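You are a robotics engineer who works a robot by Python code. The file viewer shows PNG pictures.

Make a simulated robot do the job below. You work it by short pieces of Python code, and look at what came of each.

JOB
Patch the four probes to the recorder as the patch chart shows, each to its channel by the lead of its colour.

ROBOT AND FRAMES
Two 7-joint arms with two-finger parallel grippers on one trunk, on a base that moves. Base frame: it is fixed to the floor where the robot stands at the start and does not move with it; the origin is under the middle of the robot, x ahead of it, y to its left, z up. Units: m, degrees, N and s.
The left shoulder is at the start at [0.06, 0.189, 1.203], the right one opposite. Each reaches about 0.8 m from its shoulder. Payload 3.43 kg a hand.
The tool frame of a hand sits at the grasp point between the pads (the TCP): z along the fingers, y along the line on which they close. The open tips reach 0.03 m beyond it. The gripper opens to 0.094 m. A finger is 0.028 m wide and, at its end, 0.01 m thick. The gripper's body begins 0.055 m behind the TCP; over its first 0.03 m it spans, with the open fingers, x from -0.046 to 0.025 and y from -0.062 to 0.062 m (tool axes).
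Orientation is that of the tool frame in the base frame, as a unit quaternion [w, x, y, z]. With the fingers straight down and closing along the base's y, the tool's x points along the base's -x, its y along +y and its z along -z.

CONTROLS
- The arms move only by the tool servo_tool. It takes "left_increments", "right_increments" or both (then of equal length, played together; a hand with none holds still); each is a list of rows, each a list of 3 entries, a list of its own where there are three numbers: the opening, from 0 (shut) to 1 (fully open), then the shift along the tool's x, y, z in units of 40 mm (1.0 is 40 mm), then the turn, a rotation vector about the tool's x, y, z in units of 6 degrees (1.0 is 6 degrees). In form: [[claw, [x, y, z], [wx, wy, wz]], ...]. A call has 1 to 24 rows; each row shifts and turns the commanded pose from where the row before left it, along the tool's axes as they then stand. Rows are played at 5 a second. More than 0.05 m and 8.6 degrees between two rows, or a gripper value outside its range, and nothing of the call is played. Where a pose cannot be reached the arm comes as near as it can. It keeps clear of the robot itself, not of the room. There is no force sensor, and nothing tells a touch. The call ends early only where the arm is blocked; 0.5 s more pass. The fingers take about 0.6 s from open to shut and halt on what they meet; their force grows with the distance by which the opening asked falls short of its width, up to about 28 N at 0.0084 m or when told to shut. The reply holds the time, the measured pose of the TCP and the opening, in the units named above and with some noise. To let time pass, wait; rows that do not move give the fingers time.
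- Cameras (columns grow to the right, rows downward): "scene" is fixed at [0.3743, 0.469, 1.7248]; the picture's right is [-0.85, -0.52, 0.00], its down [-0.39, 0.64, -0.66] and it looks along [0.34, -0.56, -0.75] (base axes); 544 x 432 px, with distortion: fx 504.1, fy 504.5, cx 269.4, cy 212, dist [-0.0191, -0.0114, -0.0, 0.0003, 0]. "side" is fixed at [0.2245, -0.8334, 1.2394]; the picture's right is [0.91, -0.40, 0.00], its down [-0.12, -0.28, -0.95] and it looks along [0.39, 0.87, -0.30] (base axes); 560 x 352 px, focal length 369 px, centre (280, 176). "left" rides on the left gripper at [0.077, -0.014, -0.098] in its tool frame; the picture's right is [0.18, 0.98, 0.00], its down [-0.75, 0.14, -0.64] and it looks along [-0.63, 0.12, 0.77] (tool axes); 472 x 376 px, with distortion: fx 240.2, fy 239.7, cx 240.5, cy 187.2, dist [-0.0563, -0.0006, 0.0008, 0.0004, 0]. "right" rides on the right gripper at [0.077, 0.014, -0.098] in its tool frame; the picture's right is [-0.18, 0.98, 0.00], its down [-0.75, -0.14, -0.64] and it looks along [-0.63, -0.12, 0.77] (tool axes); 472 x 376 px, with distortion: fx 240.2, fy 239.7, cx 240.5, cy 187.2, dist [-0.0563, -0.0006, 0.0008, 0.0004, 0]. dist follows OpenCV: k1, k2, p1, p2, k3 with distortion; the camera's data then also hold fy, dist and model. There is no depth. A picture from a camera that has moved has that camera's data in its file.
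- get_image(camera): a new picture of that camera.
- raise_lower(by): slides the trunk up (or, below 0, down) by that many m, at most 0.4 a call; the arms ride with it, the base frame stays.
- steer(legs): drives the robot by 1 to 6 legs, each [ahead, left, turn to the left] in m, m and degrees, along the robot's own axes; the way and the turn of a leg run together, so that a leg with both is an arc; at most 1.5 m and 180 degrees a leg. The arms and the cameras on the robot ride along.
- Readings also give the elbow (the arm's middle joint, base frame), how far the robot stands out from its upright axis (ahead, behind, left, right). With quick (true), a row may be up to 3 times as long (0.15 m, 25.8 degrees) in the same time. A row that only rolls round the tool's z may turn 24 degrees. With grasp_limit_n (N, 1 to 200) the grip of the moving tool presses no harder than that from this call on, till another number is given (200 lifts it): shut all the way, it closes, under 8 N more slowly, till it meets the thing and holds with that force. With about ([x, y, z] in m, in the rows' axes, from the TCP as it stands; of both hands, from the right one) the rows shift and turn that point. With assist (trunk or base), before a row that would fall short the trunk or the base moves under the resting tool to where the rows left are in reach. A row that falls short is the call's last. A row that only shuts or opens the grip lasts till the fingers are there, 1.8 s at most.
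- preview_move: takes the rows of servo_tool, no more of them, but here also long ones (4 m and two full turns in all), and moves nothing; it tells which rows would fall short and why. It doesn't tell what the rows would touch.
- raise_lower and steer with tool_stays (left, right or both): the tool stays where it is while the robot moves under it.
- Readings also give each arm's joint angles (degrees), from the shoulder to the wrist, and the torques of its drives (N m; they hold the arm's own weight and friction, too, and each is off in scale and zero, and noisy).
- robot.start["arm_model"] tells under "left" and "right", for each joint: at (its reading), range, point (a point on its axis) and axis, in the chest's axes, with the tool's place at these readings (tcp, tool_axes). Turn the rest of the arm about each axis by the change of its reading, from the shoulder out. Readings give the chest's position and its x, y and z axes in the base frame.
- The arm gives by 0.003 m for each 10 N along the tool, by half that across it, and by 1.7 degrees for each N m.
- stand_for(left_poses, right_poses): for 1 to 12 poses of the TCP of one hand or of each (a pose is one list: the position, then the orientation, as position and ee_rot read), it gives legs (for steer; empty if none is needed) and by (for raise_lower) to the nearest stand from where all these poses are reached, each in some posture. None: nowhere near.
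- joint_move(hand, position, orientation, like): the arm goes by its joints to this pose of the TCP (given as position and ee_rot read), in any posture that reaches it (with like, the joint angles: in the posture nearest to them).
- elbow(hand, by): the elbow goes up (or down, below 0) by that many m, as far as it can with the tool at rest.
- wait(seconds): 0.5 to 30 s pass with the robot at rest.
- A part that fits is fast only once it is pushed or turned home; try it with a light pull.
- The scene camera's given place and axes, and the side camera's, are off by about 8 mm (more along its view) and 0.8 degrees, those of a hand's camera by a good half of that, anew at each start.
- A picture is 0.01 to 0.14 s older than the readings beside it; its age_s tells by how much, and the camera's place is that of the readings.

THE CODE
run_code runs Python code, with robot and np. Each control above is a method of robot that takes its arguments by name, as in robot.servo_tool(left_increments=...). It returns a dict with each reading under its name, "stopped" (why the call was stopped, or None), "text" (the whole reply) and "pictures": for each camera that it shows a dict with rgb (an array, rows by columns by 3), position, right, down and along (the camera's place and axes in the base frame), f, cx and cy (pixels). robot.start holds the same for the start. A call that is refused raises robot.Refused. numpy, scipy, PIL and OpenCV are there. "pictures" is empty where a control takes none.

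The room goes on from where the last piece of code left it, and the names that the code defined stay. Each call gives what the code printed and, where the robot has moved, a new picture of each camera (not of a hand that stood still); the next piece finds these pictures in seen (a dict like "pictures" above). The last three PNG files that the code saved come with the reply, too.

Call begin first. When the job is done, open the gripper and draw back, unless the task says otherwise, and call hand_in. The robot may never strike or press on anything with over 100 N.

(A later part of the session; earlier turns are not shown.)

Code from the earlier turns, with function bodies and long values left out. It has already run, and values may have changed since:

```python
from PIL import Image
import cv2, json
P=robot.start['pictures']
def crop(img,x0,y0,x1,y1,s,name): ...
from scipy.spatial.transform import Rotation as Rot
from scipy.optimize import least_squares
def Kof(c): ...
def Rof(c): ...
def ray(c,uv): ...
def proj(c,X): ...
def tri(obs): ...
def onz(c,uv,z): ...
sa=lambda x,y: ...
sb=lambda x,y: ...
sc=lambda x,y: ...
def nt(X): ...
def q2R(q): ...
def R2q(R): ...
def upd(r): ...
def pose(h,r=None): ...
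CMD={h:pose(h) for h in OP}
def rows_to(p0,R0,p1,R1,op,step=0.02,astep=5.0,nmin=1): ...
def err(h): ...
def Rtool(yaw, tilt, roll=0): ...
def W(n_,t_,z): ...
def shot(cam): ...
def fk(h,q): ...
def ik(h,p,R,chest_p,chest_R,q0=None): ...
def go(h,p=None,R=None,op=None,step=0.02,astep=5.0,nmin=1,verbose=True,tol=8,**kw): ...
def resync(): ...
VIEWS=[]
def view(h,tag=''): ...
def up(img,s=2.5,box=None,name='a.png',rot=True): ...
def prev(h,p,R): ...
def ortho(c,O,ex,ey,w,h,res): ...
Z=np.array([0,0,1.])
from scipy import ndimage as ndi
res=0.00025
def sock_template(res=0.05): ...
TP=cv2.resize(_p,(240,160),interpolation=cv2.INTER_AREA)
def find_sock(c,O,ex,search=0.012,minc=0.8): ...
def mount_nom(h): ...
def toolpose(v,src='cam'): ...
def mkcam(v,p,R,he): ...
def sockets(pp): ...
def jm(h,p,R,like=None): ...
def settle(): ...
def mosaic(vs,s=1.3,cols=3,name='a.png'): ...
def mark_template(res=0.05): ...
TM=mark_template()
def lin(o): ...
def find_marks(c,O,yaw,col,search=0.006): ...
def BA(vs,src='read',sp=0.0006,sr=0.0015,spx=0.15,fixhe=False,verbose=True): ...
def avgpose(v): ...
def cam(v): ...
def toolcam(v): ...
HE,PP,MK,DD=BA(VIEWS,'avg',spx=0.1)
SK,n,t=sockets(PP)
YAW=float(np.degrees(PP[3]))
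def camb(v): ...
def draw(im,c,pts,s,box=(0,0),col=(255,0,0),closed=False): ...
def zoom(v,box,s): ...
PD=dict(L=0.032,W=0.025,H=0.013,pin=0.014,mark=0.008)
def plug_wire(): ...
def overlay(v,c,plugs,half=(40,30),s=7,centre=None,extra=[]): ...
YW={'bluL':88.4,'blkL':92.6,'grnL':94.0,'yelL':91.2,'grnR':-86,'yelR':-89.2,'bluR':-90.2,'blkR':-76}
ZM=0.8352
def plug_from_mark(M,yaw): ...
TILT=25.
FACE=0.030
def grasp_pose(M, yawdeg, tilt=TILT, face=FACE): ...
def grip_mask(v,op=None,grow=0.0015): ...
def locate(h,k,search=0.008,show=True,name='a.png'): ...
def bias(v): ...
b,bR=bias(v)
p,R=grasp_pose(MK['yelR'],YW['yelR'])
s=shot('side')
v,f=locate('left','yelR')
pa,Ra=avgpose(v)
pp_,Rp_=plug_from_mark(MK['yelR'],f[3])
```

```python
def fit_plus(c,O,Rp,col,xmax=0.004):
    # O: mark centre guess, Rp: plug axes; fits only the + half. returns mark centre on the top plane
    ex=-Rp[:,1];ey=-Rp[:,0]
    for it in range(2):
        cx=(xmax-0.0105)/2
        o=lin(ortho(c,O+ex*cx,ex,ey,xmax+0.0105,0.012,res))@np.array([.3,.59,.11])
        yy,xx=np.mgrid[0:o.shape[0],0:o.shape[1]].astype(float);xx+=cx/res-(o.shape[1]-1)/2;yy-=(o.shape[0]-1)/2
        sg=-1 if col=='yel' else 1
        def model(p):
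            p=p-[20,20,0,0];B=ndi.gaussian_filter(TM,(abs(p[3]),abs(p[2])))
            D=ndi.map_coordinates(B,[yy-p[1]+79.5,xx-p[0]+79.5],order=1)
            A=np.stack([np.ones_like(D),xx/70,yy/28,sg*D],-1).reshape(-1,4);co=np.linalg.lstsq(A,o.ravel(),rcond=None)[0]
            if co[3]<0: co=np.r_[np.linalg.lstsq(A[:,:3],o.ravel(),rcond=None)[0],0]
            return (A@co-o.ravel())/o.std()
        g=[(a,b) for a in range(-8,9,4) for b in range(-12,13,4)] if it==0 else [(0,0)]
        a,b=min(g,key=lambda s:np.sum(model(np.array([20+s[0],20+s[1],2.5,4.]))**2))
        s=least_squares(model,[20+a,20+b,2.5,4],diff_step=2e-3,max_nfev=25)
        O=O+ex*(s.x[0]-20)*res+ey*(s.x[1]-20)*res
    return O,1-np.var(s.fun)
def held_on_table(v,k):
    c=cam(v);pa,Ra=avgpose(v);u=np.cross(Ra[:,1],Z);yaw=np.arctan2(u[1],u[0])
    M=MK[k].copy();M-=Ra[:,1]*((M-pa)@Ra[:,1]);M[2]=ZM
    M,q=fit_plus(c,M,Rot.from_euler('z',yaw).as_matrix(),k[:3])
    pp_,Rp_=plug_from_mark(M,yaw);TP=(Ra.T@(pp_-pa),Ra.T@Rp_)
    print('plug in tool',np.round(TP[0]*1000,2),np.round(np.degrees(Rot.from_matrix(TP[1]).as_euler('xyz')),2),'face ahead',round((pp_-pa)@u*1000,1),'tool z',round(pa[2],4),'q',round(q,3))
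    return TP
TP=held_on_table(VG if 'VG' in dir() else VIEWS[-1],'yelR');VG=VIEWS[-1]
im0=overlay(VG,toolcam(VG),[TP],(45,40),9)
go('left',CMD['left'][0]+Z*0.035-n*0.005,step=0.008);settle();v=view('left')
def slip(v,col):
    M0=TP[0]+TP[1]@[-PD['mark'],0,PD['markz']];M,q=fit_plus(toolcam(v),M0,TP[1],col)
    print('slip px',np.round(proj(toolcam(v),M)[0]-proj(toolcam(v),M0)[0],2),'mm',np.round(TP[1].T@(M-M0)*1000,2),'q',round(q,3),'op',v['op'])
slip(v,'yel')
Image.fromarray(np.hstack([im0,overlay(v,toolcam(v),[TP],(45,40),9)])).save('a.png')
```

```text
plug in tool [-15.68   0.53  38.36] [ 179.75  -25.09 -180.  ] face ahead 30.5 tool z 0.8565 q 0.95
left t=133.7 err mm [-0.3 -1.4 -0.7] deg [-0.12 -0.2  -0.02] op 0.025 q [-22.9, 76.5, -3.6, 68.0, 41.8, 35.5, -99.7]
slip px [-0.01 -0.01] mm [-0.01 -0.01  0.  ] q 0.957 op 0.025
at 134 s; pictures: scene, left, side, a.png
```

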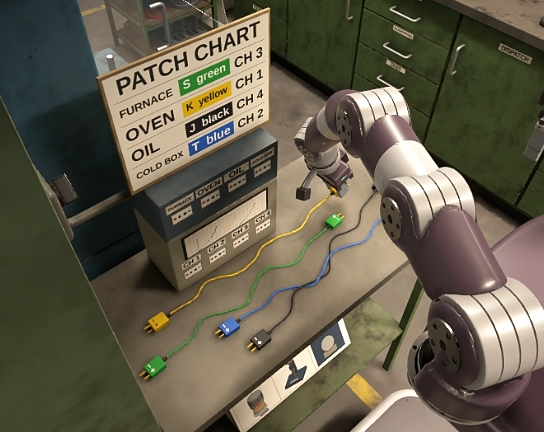

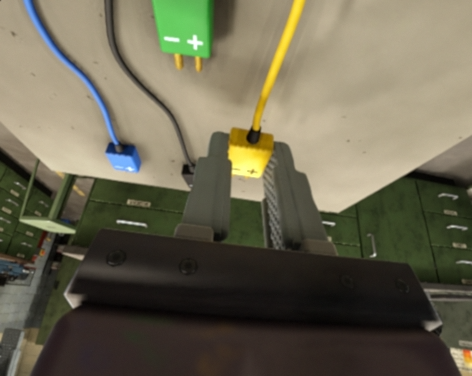

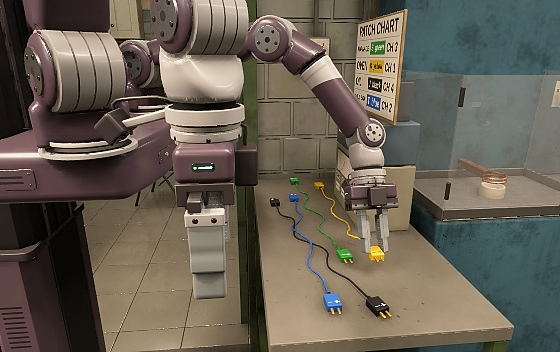

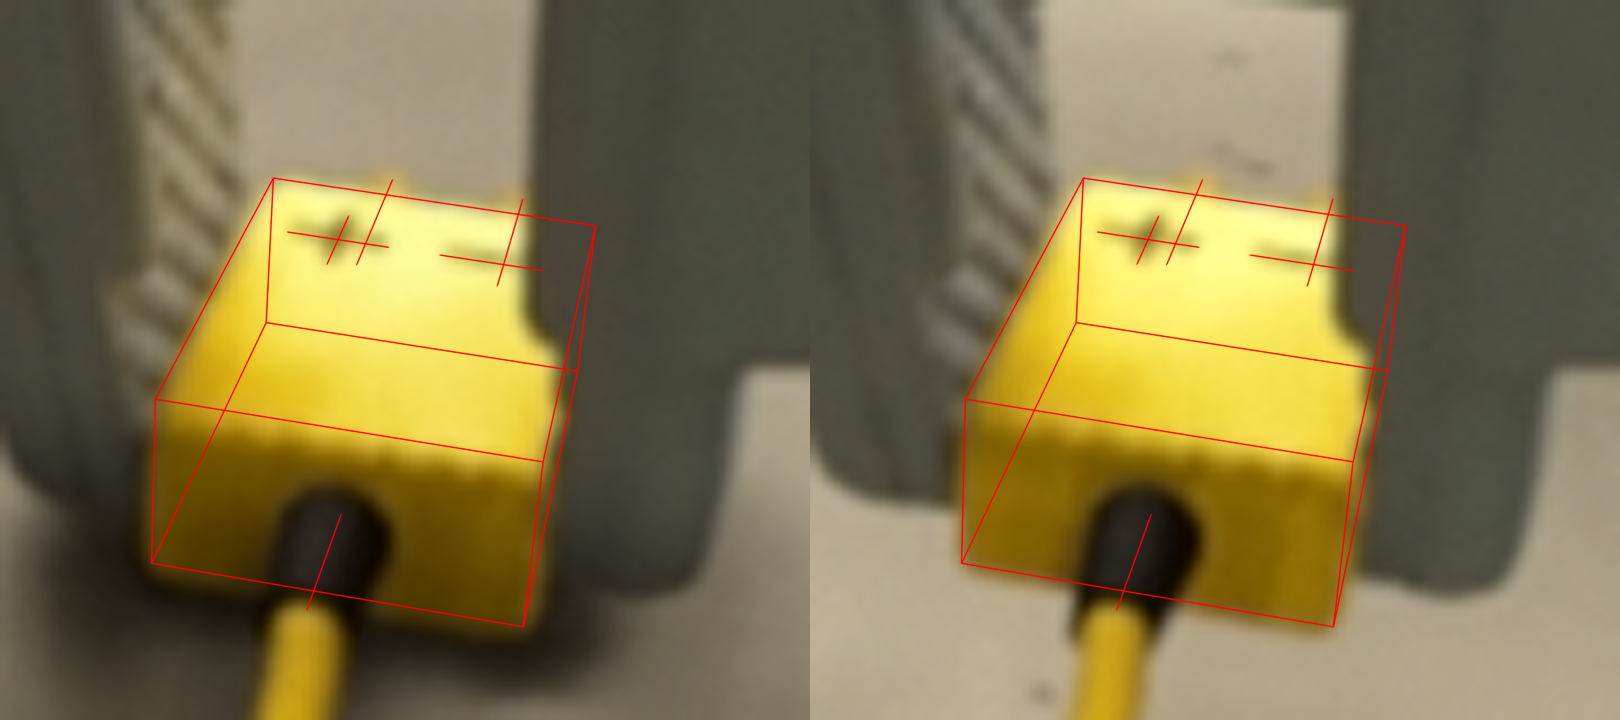

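```python
RS=Rot.from_euler('z',YAW,degrees=True).as_matrix()
def ins_pose(k,gap):
    # tool pose that puts the plug's front face 'gap' in front of socket k
    R=RS@TP[1].T;return SK[k]-n*gap-R@TP[0],R
go('left',W(0.685,-0.06,0.94),Rtool(YAW-70,25),step=0.012)
go('left',W(0.68,0.10,0.96),Rtool(YAW-25,25),step=0.015)
p,R=ins_pose('ch1',0.05)
go('left',p+Z*0.03,R,step=0.015);settle();v=view('left');slip(v,'yel')
```

```text
left t=135.8 err mm [ 0.3 -0.1  0.2] deg [0.17 0.12 0.08] op 0.025 q [-25.0, 56.6, 4.4, 91.0, 61.5, 19.8, -102.1]
left t=138.4 err mm [-0.5 -0.4 -1.5] deg [-0.24  0.04  0.21] op 0.025 q [-11.7, 24.1, 46.1, 88.5, 119.1, 6.6, -131.0]
left t=141.6 err mm [ 0.9 -0.3 -0.9] deg [ 0.18 -0.05  0.21] op 0.025 q [15.3, 21.5, 61.3, 76.7, 122.9, 7.2, -137.0]
slip px [-0.21  0.14] mm [ 0.23 -0.1   0.  ] q 0.907 op 0.025
at 142 s; pictures: scene, left, side
```

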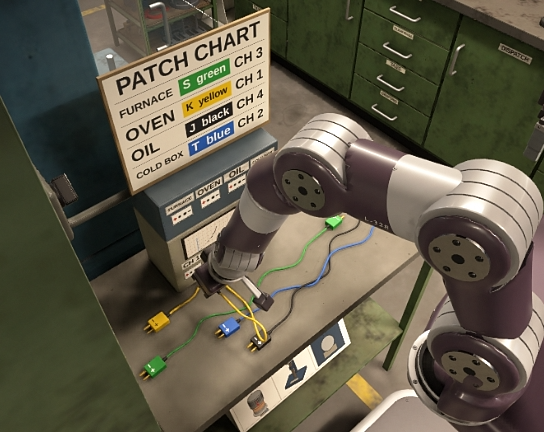

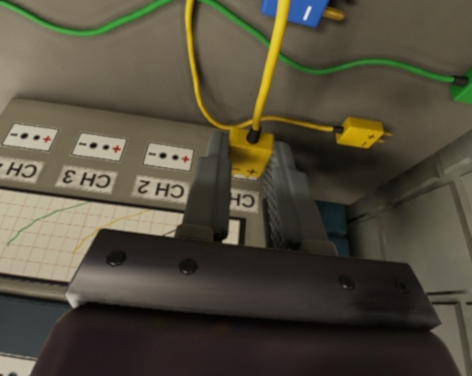

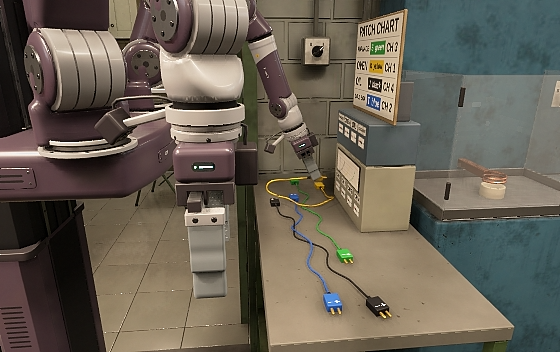

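```python
s=shot('scene');up(s['rgb'],6,(130,230,330,400),'b.png',False)
go('right',W(0.60,-0.10,1.0),Rtool(YAW+40,10),astep=7)
go('right',W(0.65,0.07,0.94),Rtool(YAW+75,22),astep=7);settle()
vr=view('right');up(vr['rgb'],2.5)
```

```text
right t=146.7 err mm [-1.   2.8 -0.8] deg [0.18 0.45 0.16] op 0.0941 q [-8.2, 18.9, 30.9, 109.4, 23.1, 13.6, -54.1]
right t=149.1 err mm [-1.   2.3 -1.3] deg [-0.14  0.02 -0.04] op 0.0941 q [-23.7, 31.8, 47.5, 70.8, 48.3, 22.9, -95.2]
at 150 s; pictures: scene, right, side, b.png, a.png
```

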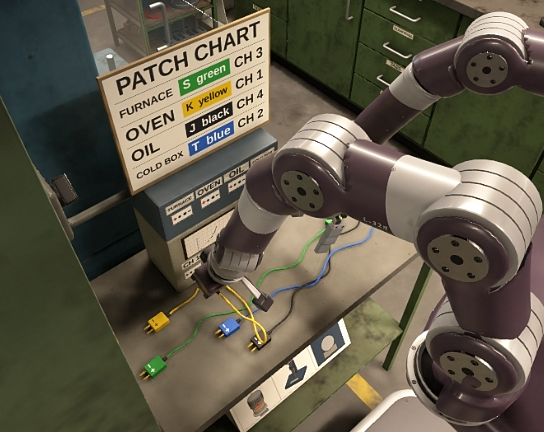

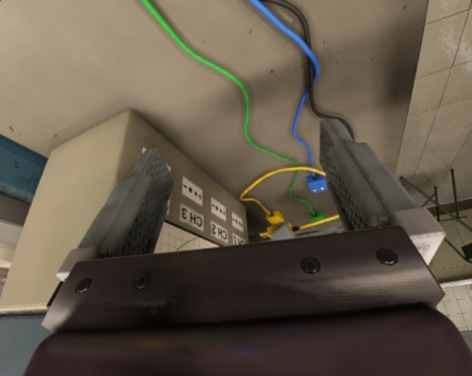

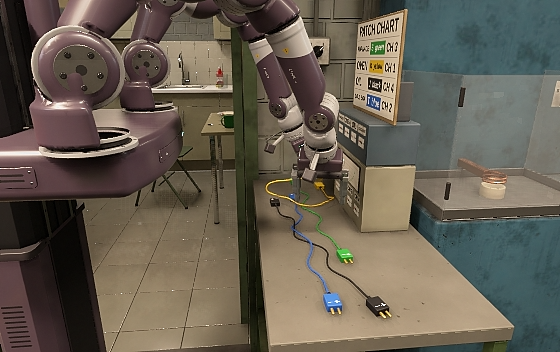

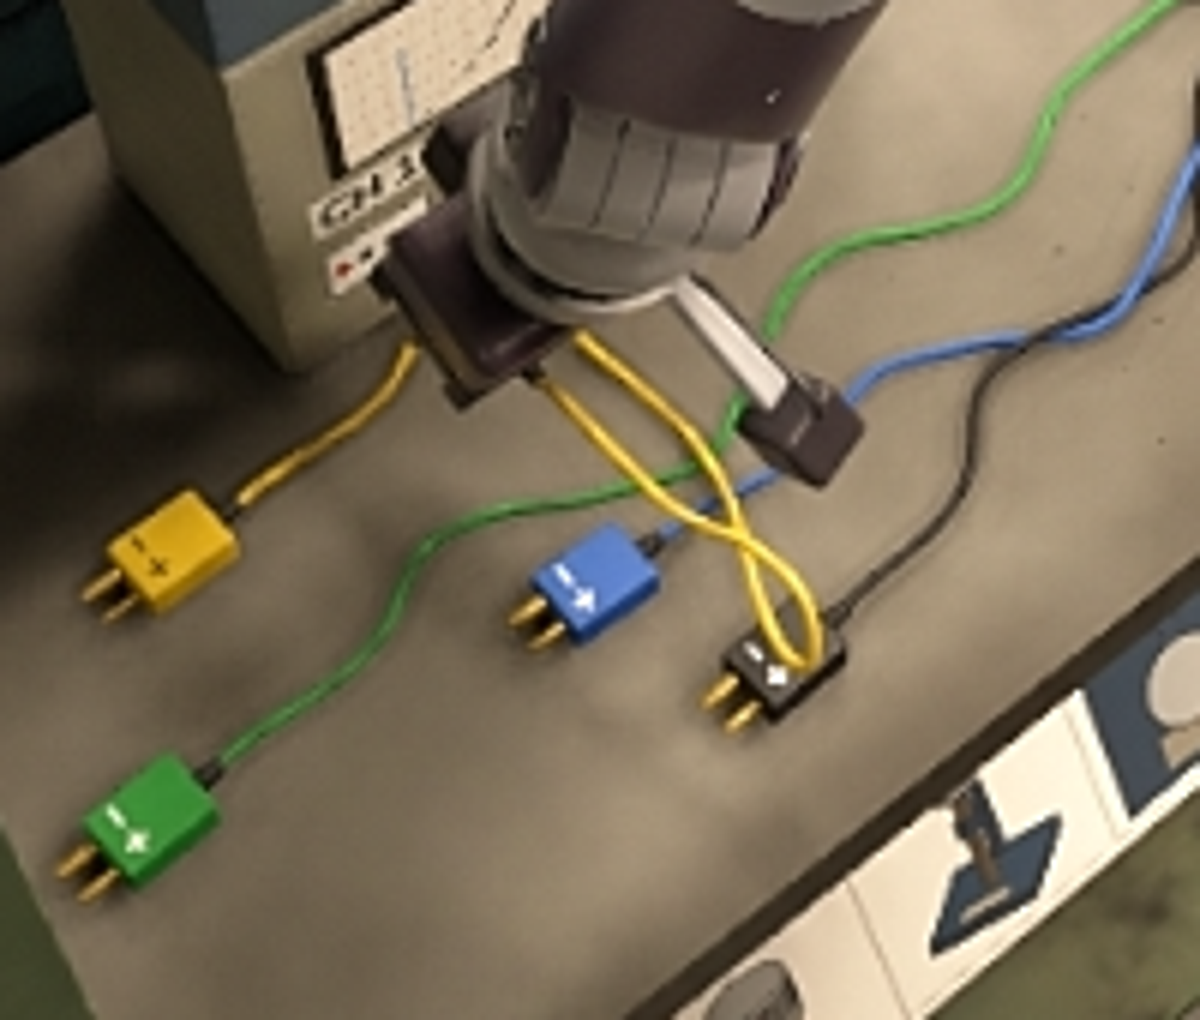

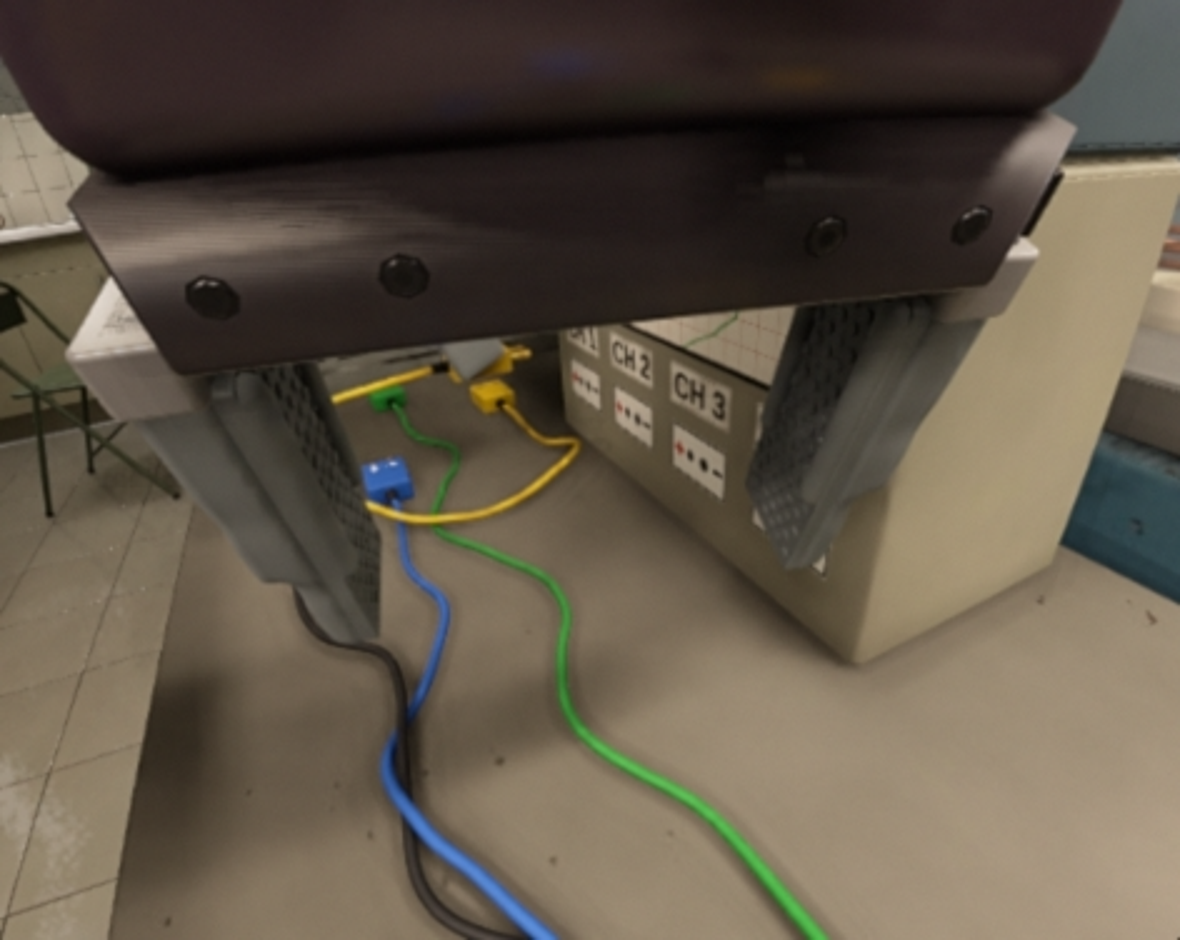

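```python
go('right',W(0.60,-0.05,1.02),Rtool(YAW+30,5),astep=7)
go('left',W(0.675,0.37,1.08),Rtool(YAW+10,25),step=0.015);settle();v=view('left');slip(v,'yel')
def tmap(vs,name='a.png',z=0.826,r_=0.0006):
    O=W(0.69,0.115,z);acc=0;ws=0;w_,h_=0.86,0.46
    for v in vs:
        c=cam(v) if 'h' in v else v
        o=ortho(c,O,-t,-n,w_,h_,r_).astype(np.float32)
        cm=dict(c);cm['rgb']=(1-grip_mask(v,grow=0.003)).astype(np.float32) if 'h' in v else np.ones(v['rgb'].shape[:2],np.float32)
        m=ortho(cm,O,-t,-n,w_,h_,r_)>0.99
        xs=(np.arange(o.shape[1])+.5)*r_-w_/2;ys=(np.arange(o.shape[0])+.5)*r_-h_/2
        X=O+xs[None,:,None]*-t+ys[:,None,None]*-n-c['position'];d=np.linalg.norm(X,axis=2)
        w=(-X[...,2]/d)**14*m*((X@c['along'])/d>0.55);acc=acc+o*w[...,None];ws=ws+w
    im=(acc/(ws[...,None]+1e-12)).clip(0,255).astype(np.uint8)
    for tt in np.arange(-0.3,0.55,0.1):
        x=int((0.115+w_/2-tt)/r_);cv2.line(im,(x,0),(x,14),(255,0,0),1);cv2.line(im,(x,im.shape[0]-14),(x,im.shape[0]),(255,0,0),1);cv2.putText(im,'%.1f'%tt,(x+2,26),0,0.5,(255,255,0),1)
        for nn in np.arange(0.5,0.91,0.1): cv2.drawMarker(im,(x,int((0.69+h_/2-nn)/r_)),(255,0,0),0,8,1)
    for nn in np.arange(0.5,0.91,0.1): cv2.putText(im,'%.1f'%nn,(2,int((0.69+h_/2-nn)/r_)),0,0.5,(255,255,0),1)
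    Image.fromarray(im).save(name)
n2=len(VIEWS)
for a,b,z,yw,tl in [(0.64,0.14,1.03,20,-3),(0.68,-0.10,1.03,0,-3)]:
    go('right',W(a,b,z),Rtool(YAW+yw,tl),astep=7);settle();view('right','map')
tmap(VIEWS[n2:]);mosaic(VIEWS[n2:],2,2,'b.png')
```

```text
right t=151.6 err mm [-1.4  1.3 -1.7] deg [ 0.13  0.4  -0.01] op 0.0941 q [-18.2, 20.7, 26.0, 106.4, 3.1, 22.2, -14.7]
left t=155.2 err mm [ 1.5  0.4 -0.3] deg [-0.05  0.11 -0.2 ] op 0.025 q [23.2, 36.7, -12.6, 123.2, 34.5, 10.1, -46.2]
slip px [-0.11  0.09] mm [ 0.14 -0.05  0.  ] q 0.827 op 0.025
right t=158.2 err mm [-1.5  1.2  0. ] deg [ 0.06 -0.02  0.33] op 0.0941 q [-38.2, 47.5, 10.9, 70.4, 1.2, 53.9, 17.2]
right t=161.9 err mm [-0.5  1.7 -1.7] deg [ 0.12 -0.    0.54] op 0.0941 q [-8.9, 34.9, 18.1, 85.9, 0.8, 44.1, 7.9]
at 162 s; pictures: scene, right, left, side, a.png, b.png
```

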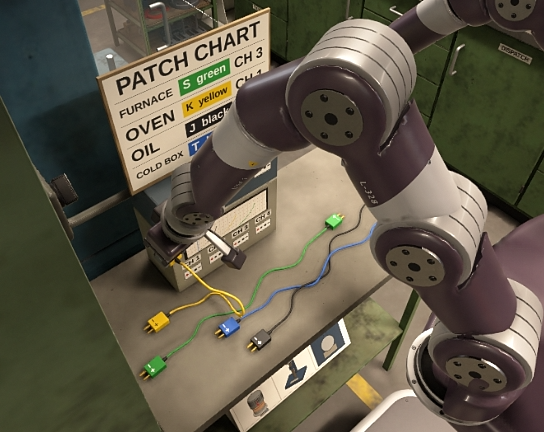

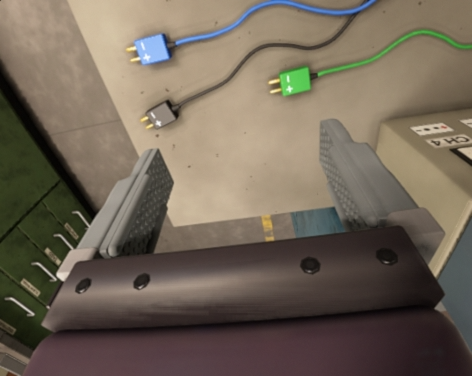

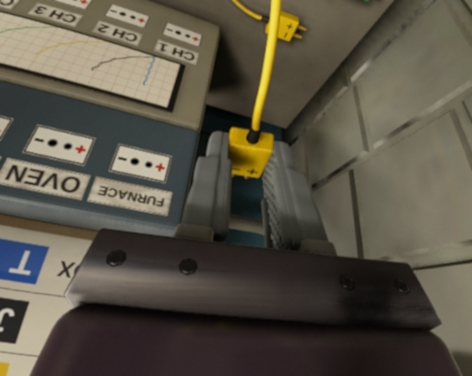

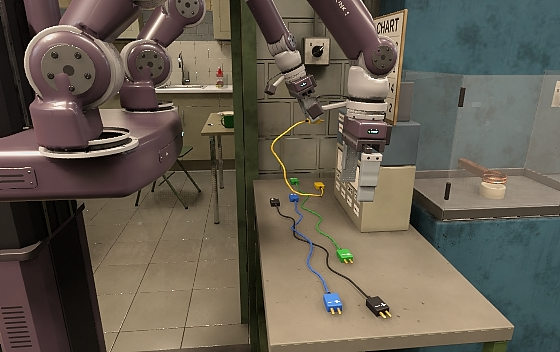

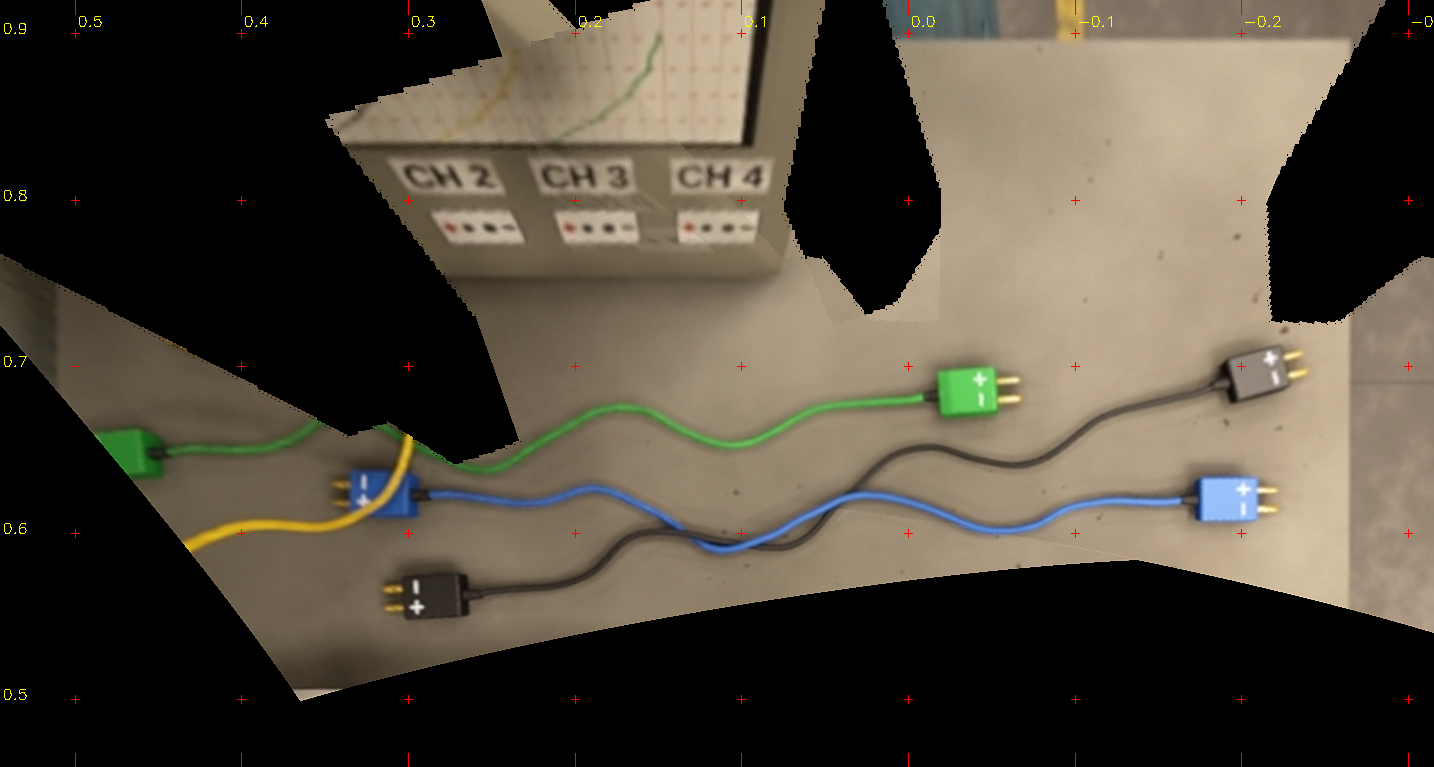

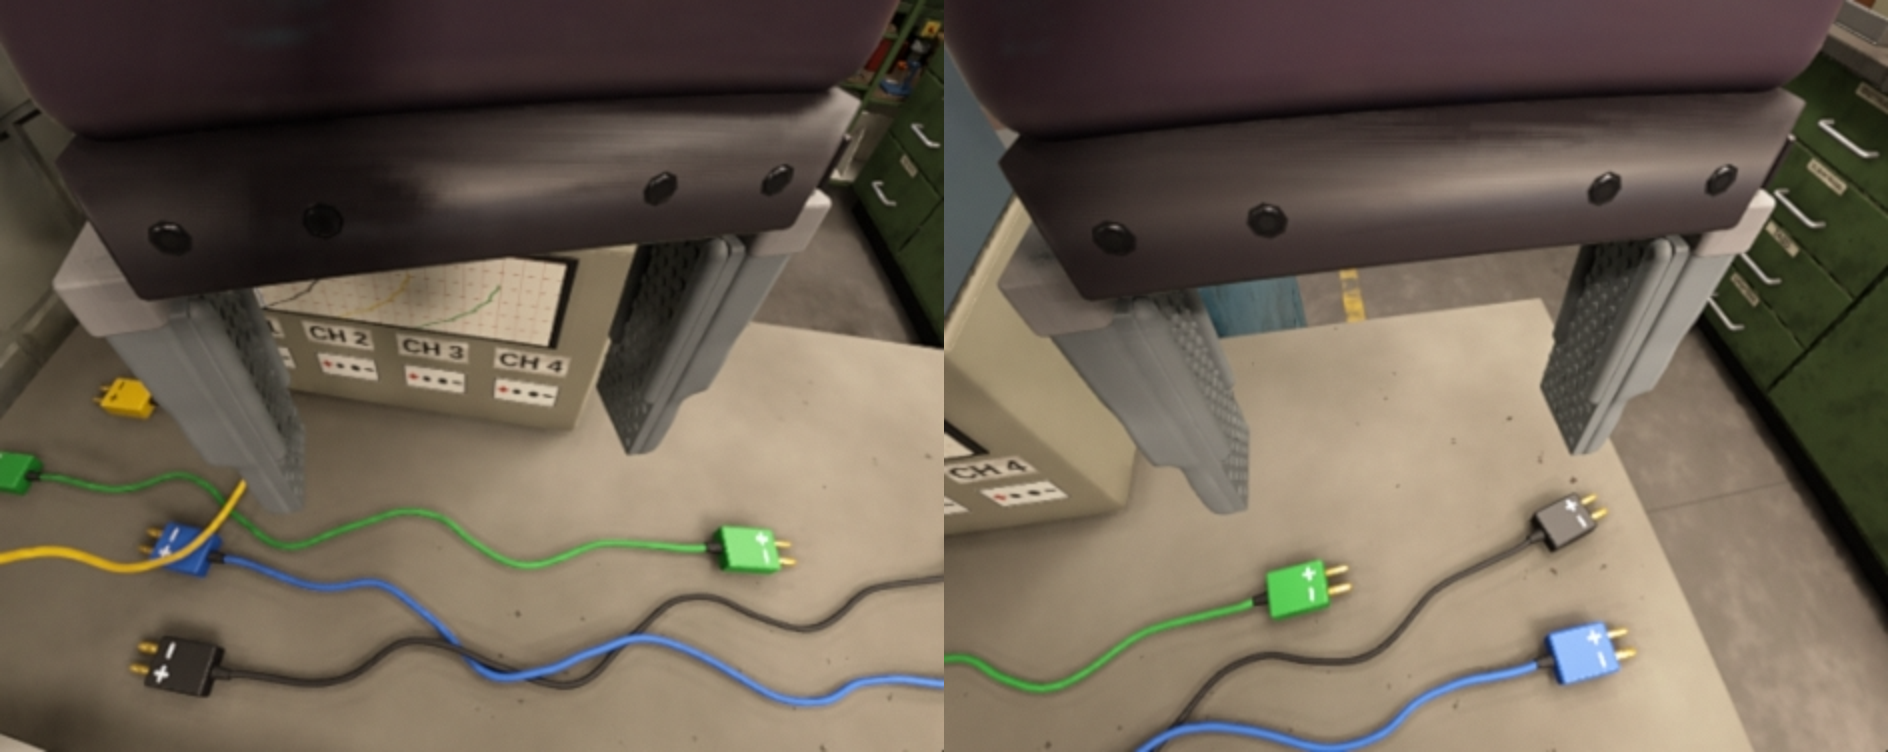

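```python
def pick(h,k,tilt=TILT,face=FACE,op=0.43,above=0.05,close=True):
    p,R=grasp_pose(MK[k],YW[k],tilt,face)
    go(h,p+Z*above,R,op=op,astep=6,step=0.015);settle()
    v,f=locate(h,k,show=False)
    if f is None: raise RuntimeError('plug not found')
    b,bR=bias(v);p,R=grasp_pose(MK[k],YW[k],tilt,face)
    go(h,p-b+Z*0.016,bR.T@R,step=0.01,verbose=False);settle()
    v,f=locate(h,k,search=0.004,show=False)
    if f is None: raise RuntimeError('plug not found')
    b2,bR2=bias(v);b=(b+2*b2)/3;p,R=grasp_pose(MK[k],YW[k],tilt,face)
    go(h,p-b,bR2.T@R,step=0.005,verbose=False);settle()
    v,f=locate(h,k,search=0.004,show=False);pa,Ra=avgpose(v);print('tool-goal',nt(pa-p)*1000,np.round(np.degrees(Rot.from_matrix(Ra@R.T).as_rotvec()),2))
    if not close: return v
    return grab(h,k)
def grab(h,k):
    global TP
    go(h,op=0.29,nmin=2,verbose=False);go(h,op=0.0,nmin=4);settle()
    v=view(h,'held '+k);TP=TPS[h]=held_on_table(v,k,h);HELD[h]=k
    Image.fromarray(overlay(v,toolcam(v),[TP],(45,40),9)).save('a.png')
    return v
def fit_plus(c,O,Rp,col,xmin=-0.0105,xmax=0.004):
    ex=-Rp[:,1];ey=-Rp[:,0]
    for it in range(2):
        cx=(xmax+xmin)/2
        o=lin(ortho(c,O+ex*cx,ex,ey,xmax-xmin,0.012,res))@np.array([.3,.59,.11])
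        yy,xx=np.mgrid[0:o.shape[0],0:o.shape[1]].astype(float);xx+=cx/res-(o.shape[1]-1)/2;yy-=(o.shape[0]-1)/2
        sg=-1 if col=='yel' else 1
        def model(p):
            p=p-[20,20,0,0];B=ndi.gaussian_filter(TM,(abs(p[3]),abs(p[2])))
            D=ndi.map_coordinates(B,[yy-p[1]+79.5,xx-p[0]+79.5],order=1)
            A=np.stack([np.ones_like(D),xx/70,yy/28,sg*D],-1).reshape(-1,4);co=np.linalg.lstsq(A,o.ravel(),rcond=None)[0]
            if co[3]<0: co=np.r_[np.linalg.lstsq(A[:,:3],o.ravel(),rcond=None)[0],0]
            return (A@co-o.ravel())/o.std()
        g=[(a,b) for a in range(-8,9,4) for b in range(-12,13,4)] if it==0 else [(0,0)]
        a,b=min(g,key=lambda s:np.sum(model(np.array([20+s[0],20+s[1],2.5,4.]))**2))
        s=least_squares(model,[20+a,20+b,2.5,4],diff_step=2e-3,max_nfev=25)
        O=O+ex*(s.x[0]-20)*res+ey*(s.x[1]-20)*res
    return O,1-np.var(s.fun)
XR={'left':(-0.0105,0.004),'right':(-0.007,0.0105)}
def held_on_table(v,k,h):
    c=cam(v);pa,Ra=avgpose(v);u=np.cross(Ra[:,1],Z);u/=np.linalg.norm(u)
    if u@(np.cos(np.radians(YW[k]))*n+np.sin(np.radians(YW[k]))*t)<0: u=-u
    yaw=np.arctan2(u[1],u[0])
    M=MK[k].copy();M-=Ra[:,1]*((M-pa)@Ra[:,1]);M[2]=ZM
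    M,q=fit_plus(c,M,Rot.from_euler('z',yaw).as_matrix(),k[:3],*XR[h])
    pp_,Rp_=plug_from_mark(M,yaw);TP=(Ra.T@(pp_-pa),Ra.T@Rp_)
    print('plug in tool',np.round(TP[0]*1000,2),np.round(np.degrees(Rot.from_matrix(TP[1]).as_euler('xyz')),2),'face ahead',round((pp_-pa)@u*1000,1),'tool z',round(pa[2],4),'q',round(q,3))
    return TP
TPS={'left':TP};HELD={'left':'yelR'}
def slip(v,col=None):
    h=v['h'];TP=TPS[h];col=HELD[h][:3]
    M0=TP[0]+TP[1]@[-PD['mark'],0,PD['markz']];M,q=fit_plus(toolcam(v),M0,TP[1],col,*XR[h])
    d=TP[1].T@(M-M0);print('slip mm',np.round(d*1000,2),'q',round(q,3),'op',v['op']);return d
go('right',W(0.66,-0.05,0.96),Rtool(YAW-50,15),op=0.43,astep=7)
v=pick('right','grnR')
```

```text
right t=164.3 err mm [-0.   2.8 -0.1] deg [-0.12  0.25  0.04] op 0.041 q [-23.3, 35.2, 29.7, 87.5, -32.7, 27.2, 102.3]
right t=166.2 err mm [-0.8  3.2 -1.1] deg [ 0.02  0.34 -0.19] op 0.041 q [-28.9, 57.5, 24.1, 62.3, -29.3, 51.3, 136.6]
grnR [ 0.6855 -0.044   0.8352] moved [0.8 0.1 0. ] yaw -85.5 q 0.977 scale 1.019
grnR [ 0.6852 -0.0455  0.8352] moved [-0.3 -1.4  0. ] yaw -85.5 q 0.975 scale 1.007
grnR [ 0.6849 -0.0441  0.8352] moved [-0.3  1.4  0. ] yaw -85.3 q 0.975 scale 1.014
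tool-goal [-0.8 -0.3 -0.6] [-0.03  0.13  0.15]
right t=171.8 err mm [-2.   2.8 -0.4] deg [-0.04  0.31  0.13] op 0.0248 q [-28.6, 65.5, 24.1, 56.9, -31.0, 48.8, 137.6]
plug in tool [-15.39   0.17  37.85] [-179.71  -25.05 -180.  ] face ahead 30.0 tool z 0.8562 q 0.951
at 172 s; pictures: scene, right, side, a.png
```

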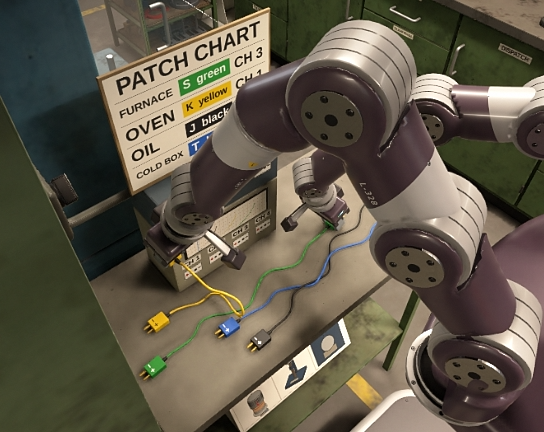

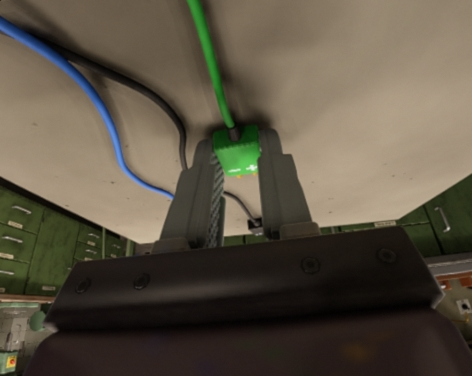

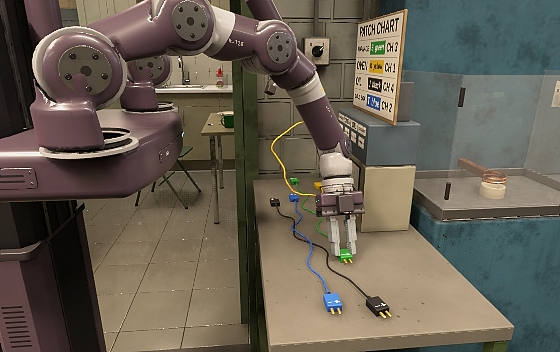

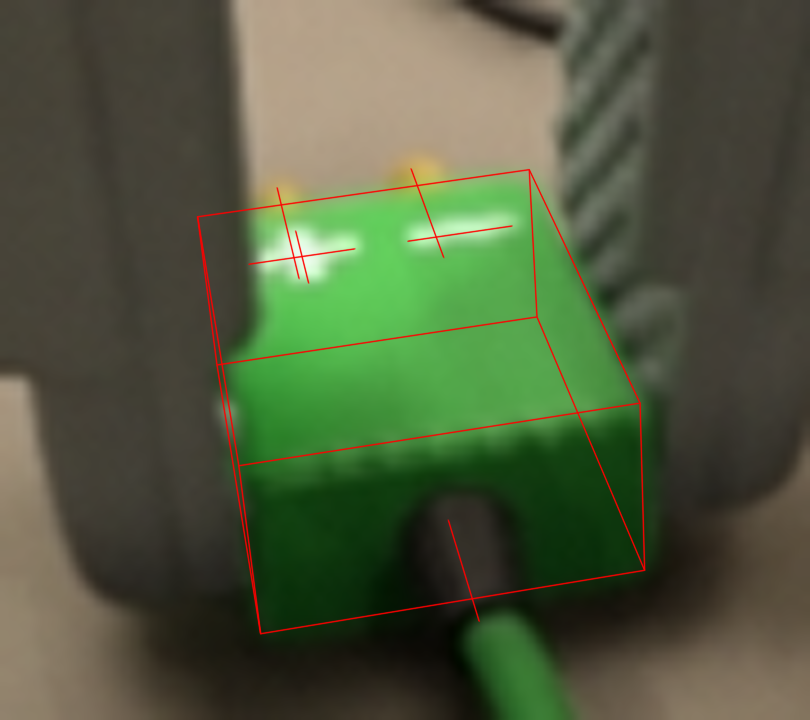

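```python
go('right',CMD['right'][0]+Z*0.02,step=0.007)
go('right',W(0.73,-0.075,0.885),Rtool(YAW-75,25),step=0.01)
go('right',W(0.78,-0.13,0.885),Rtool(YAW-65,25),step=0.01)
s=shot('scene');up(s['rgb'],4,(120,160,430,400),'b.png',False)
```

```text
right t=173.3 err mm [-1.6  3.2 -1. ] deg [-0.11  0.26  0.23] op 0.0248 q [-28.6, 61.9, 24.5, 59.2, -30.6, 49.4, 137.0]
right t=175.1 err mm [-3.9  2.4 -1.4] deg [ 0.15 -0.    0.04] op 0.0248 q [-21.4, 61.3, 24.0, 59.1, -36.4, 44.7, 124.7]
right t=177.3 err mm [-1.7  2.6 -1.6] deg [-0.12 -0.    0.17] op 0.0248 q [-13.6, 65.4, 20.7, 54.7, -39.4, 40.8, 109.1]
at 177 s; pictures: scene, right, side, b.png
```

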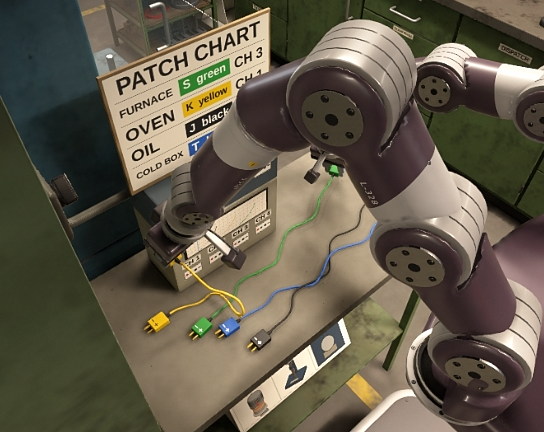

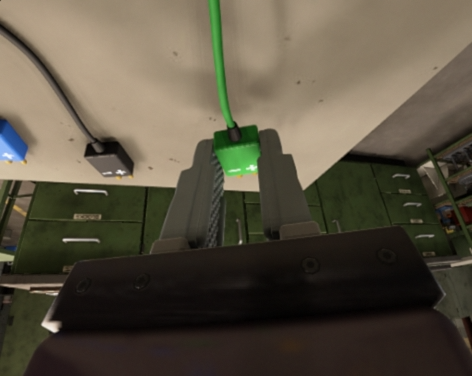

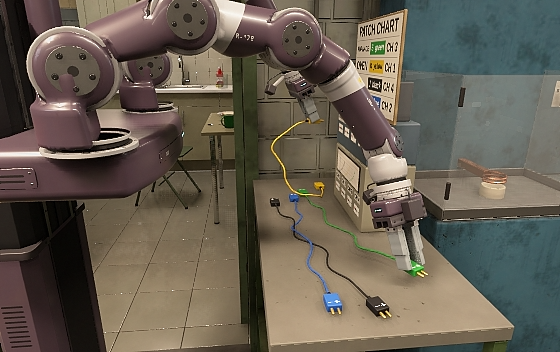

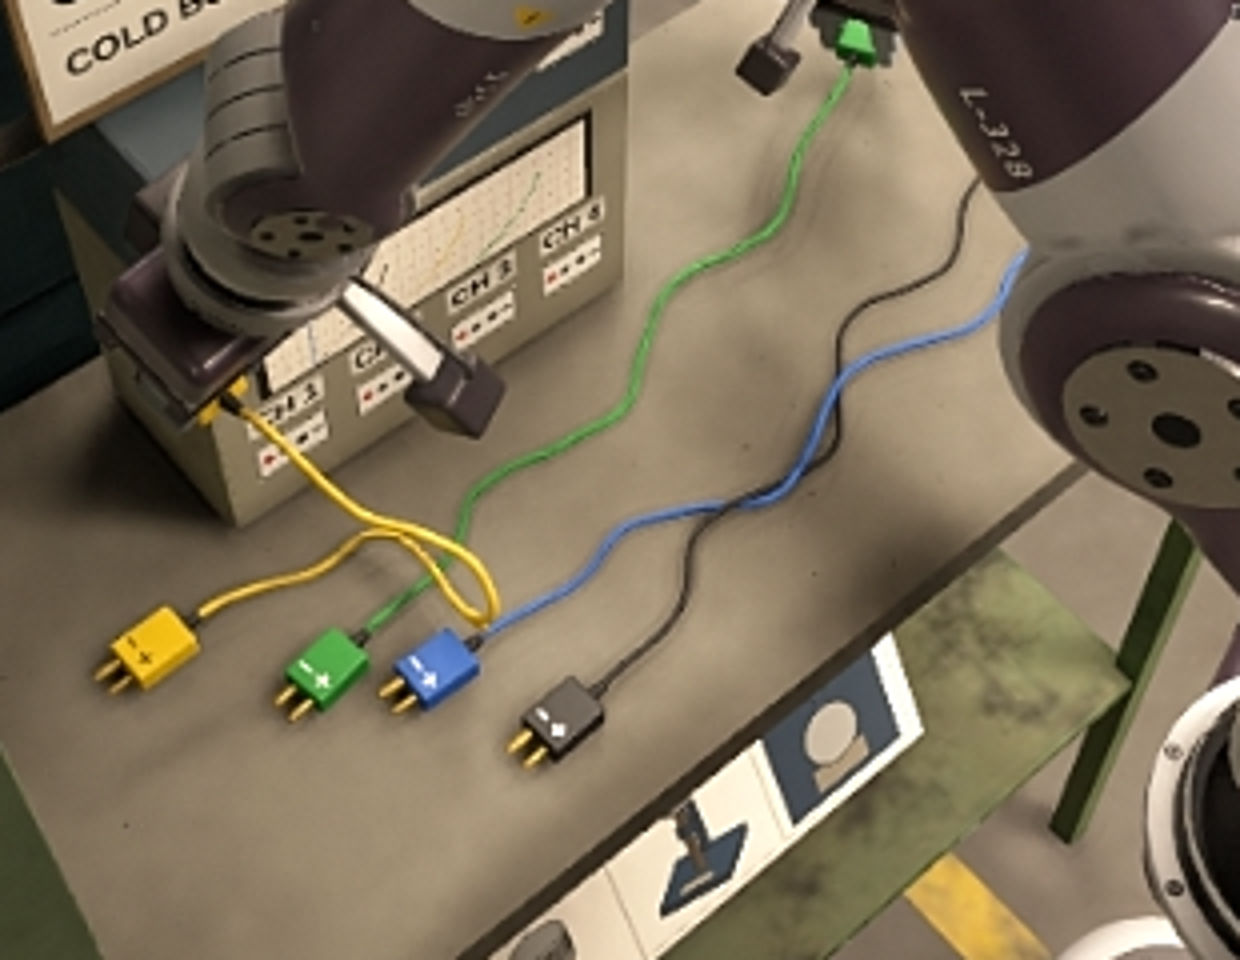

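```python
go('right',W(0.785,-0.25,0.885),Rtool(YAW-60,25),step=0.012)
print(prev('right',W(0.765,-0.49,0.885),Rtool(YAW-55,25)))
go('right',W(0.765,-0.45,0.885),Rtool(YAW-55,25),step=0.012)
s=shot('scene');up(s['rgb'],4,(120,130,480,400),'b.png',False)
```

```text
right t=179.9 err mm [-0.1  1.3 -2.4] deg [ 0.16  0.49 -0.1 ] op 0.0248 q [0.6, 64.0, 19.4, 61.4, -46.0, 30.4, 98.7]
every row is in reach
right t=183.8 err mm [-0.7  2.1 -1.5] deg [-0.13  0.24 -0.04] op 0.0248 q [24.3, 70.0, 12.0, 59.6, -38.4, 20.7, 64.7]
at 184 s; pictures: scene, right, side, b.png
```

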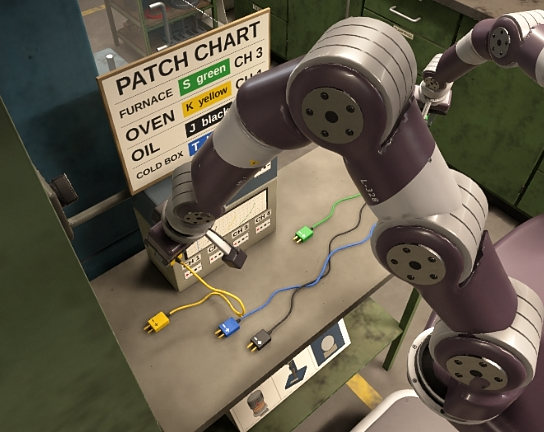

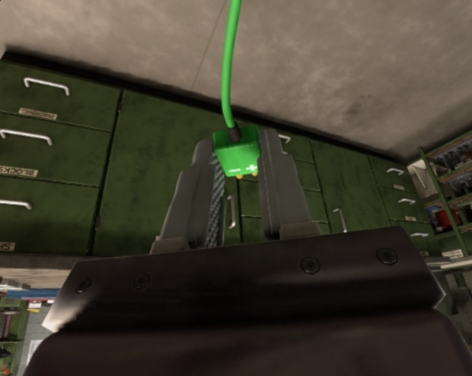

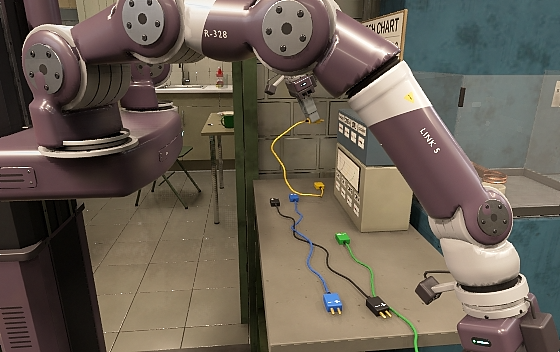

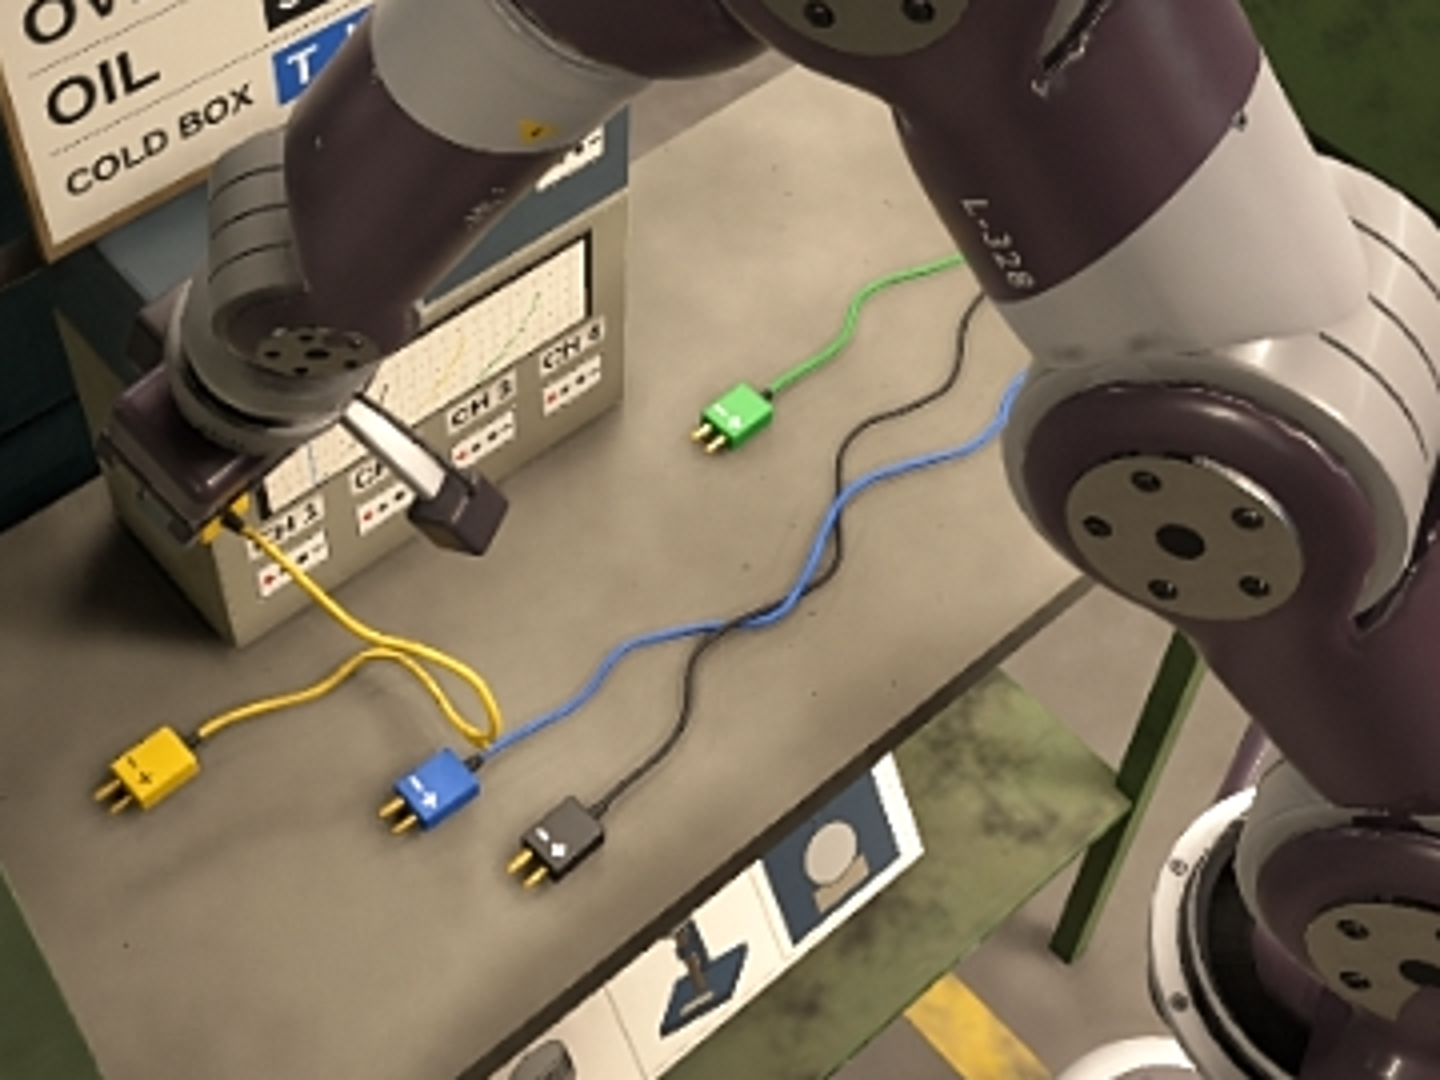

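```python
print(nt(onz(P['scene'],(304,234),0.844)))
go('right',W(0.80,-0.41,0.895),Rtool(YAW-20,25),step=0.012,astep=4)
go('right',W(0.825,-0.33,0.90),Rtool(YAW+20,25),step=0.012,astep=4)
go('right',W(0.83,-0.22,0.895),Rtool(YAW+50,25),step=0.012,astep=4)
s=shot('side');up(s['rgb'],4,(250,150,560,352),'b.png',False)
```

```text
[0.6947 0.0436 0.844 ]
right t=186.4 err mm [-0.2  2.2 -2.2] deg [0.11 0.15 0.01] op 0.0248 q [24.4, 73.0, 2.8, 65.3, 7.8, 14.2, -11.5]
right t=189.0 err mm [-0.7  3.3 -0.9] deg [-0.14  0.15  0.23] op 0.0248 q [21.1, 72.4, 7.9, 56.3, 35.5, 28.6, -70.6]
right t=191.7 err mm [-0.2  2.5 -0.5] deg [0.04 0.24 0.3 ] op 0.0248 q [12.6, 75.0, 8.0, 50.9, 35.8, 40.0, -89.5]
at 192 s; pictures: scene, right, side, b.png
```

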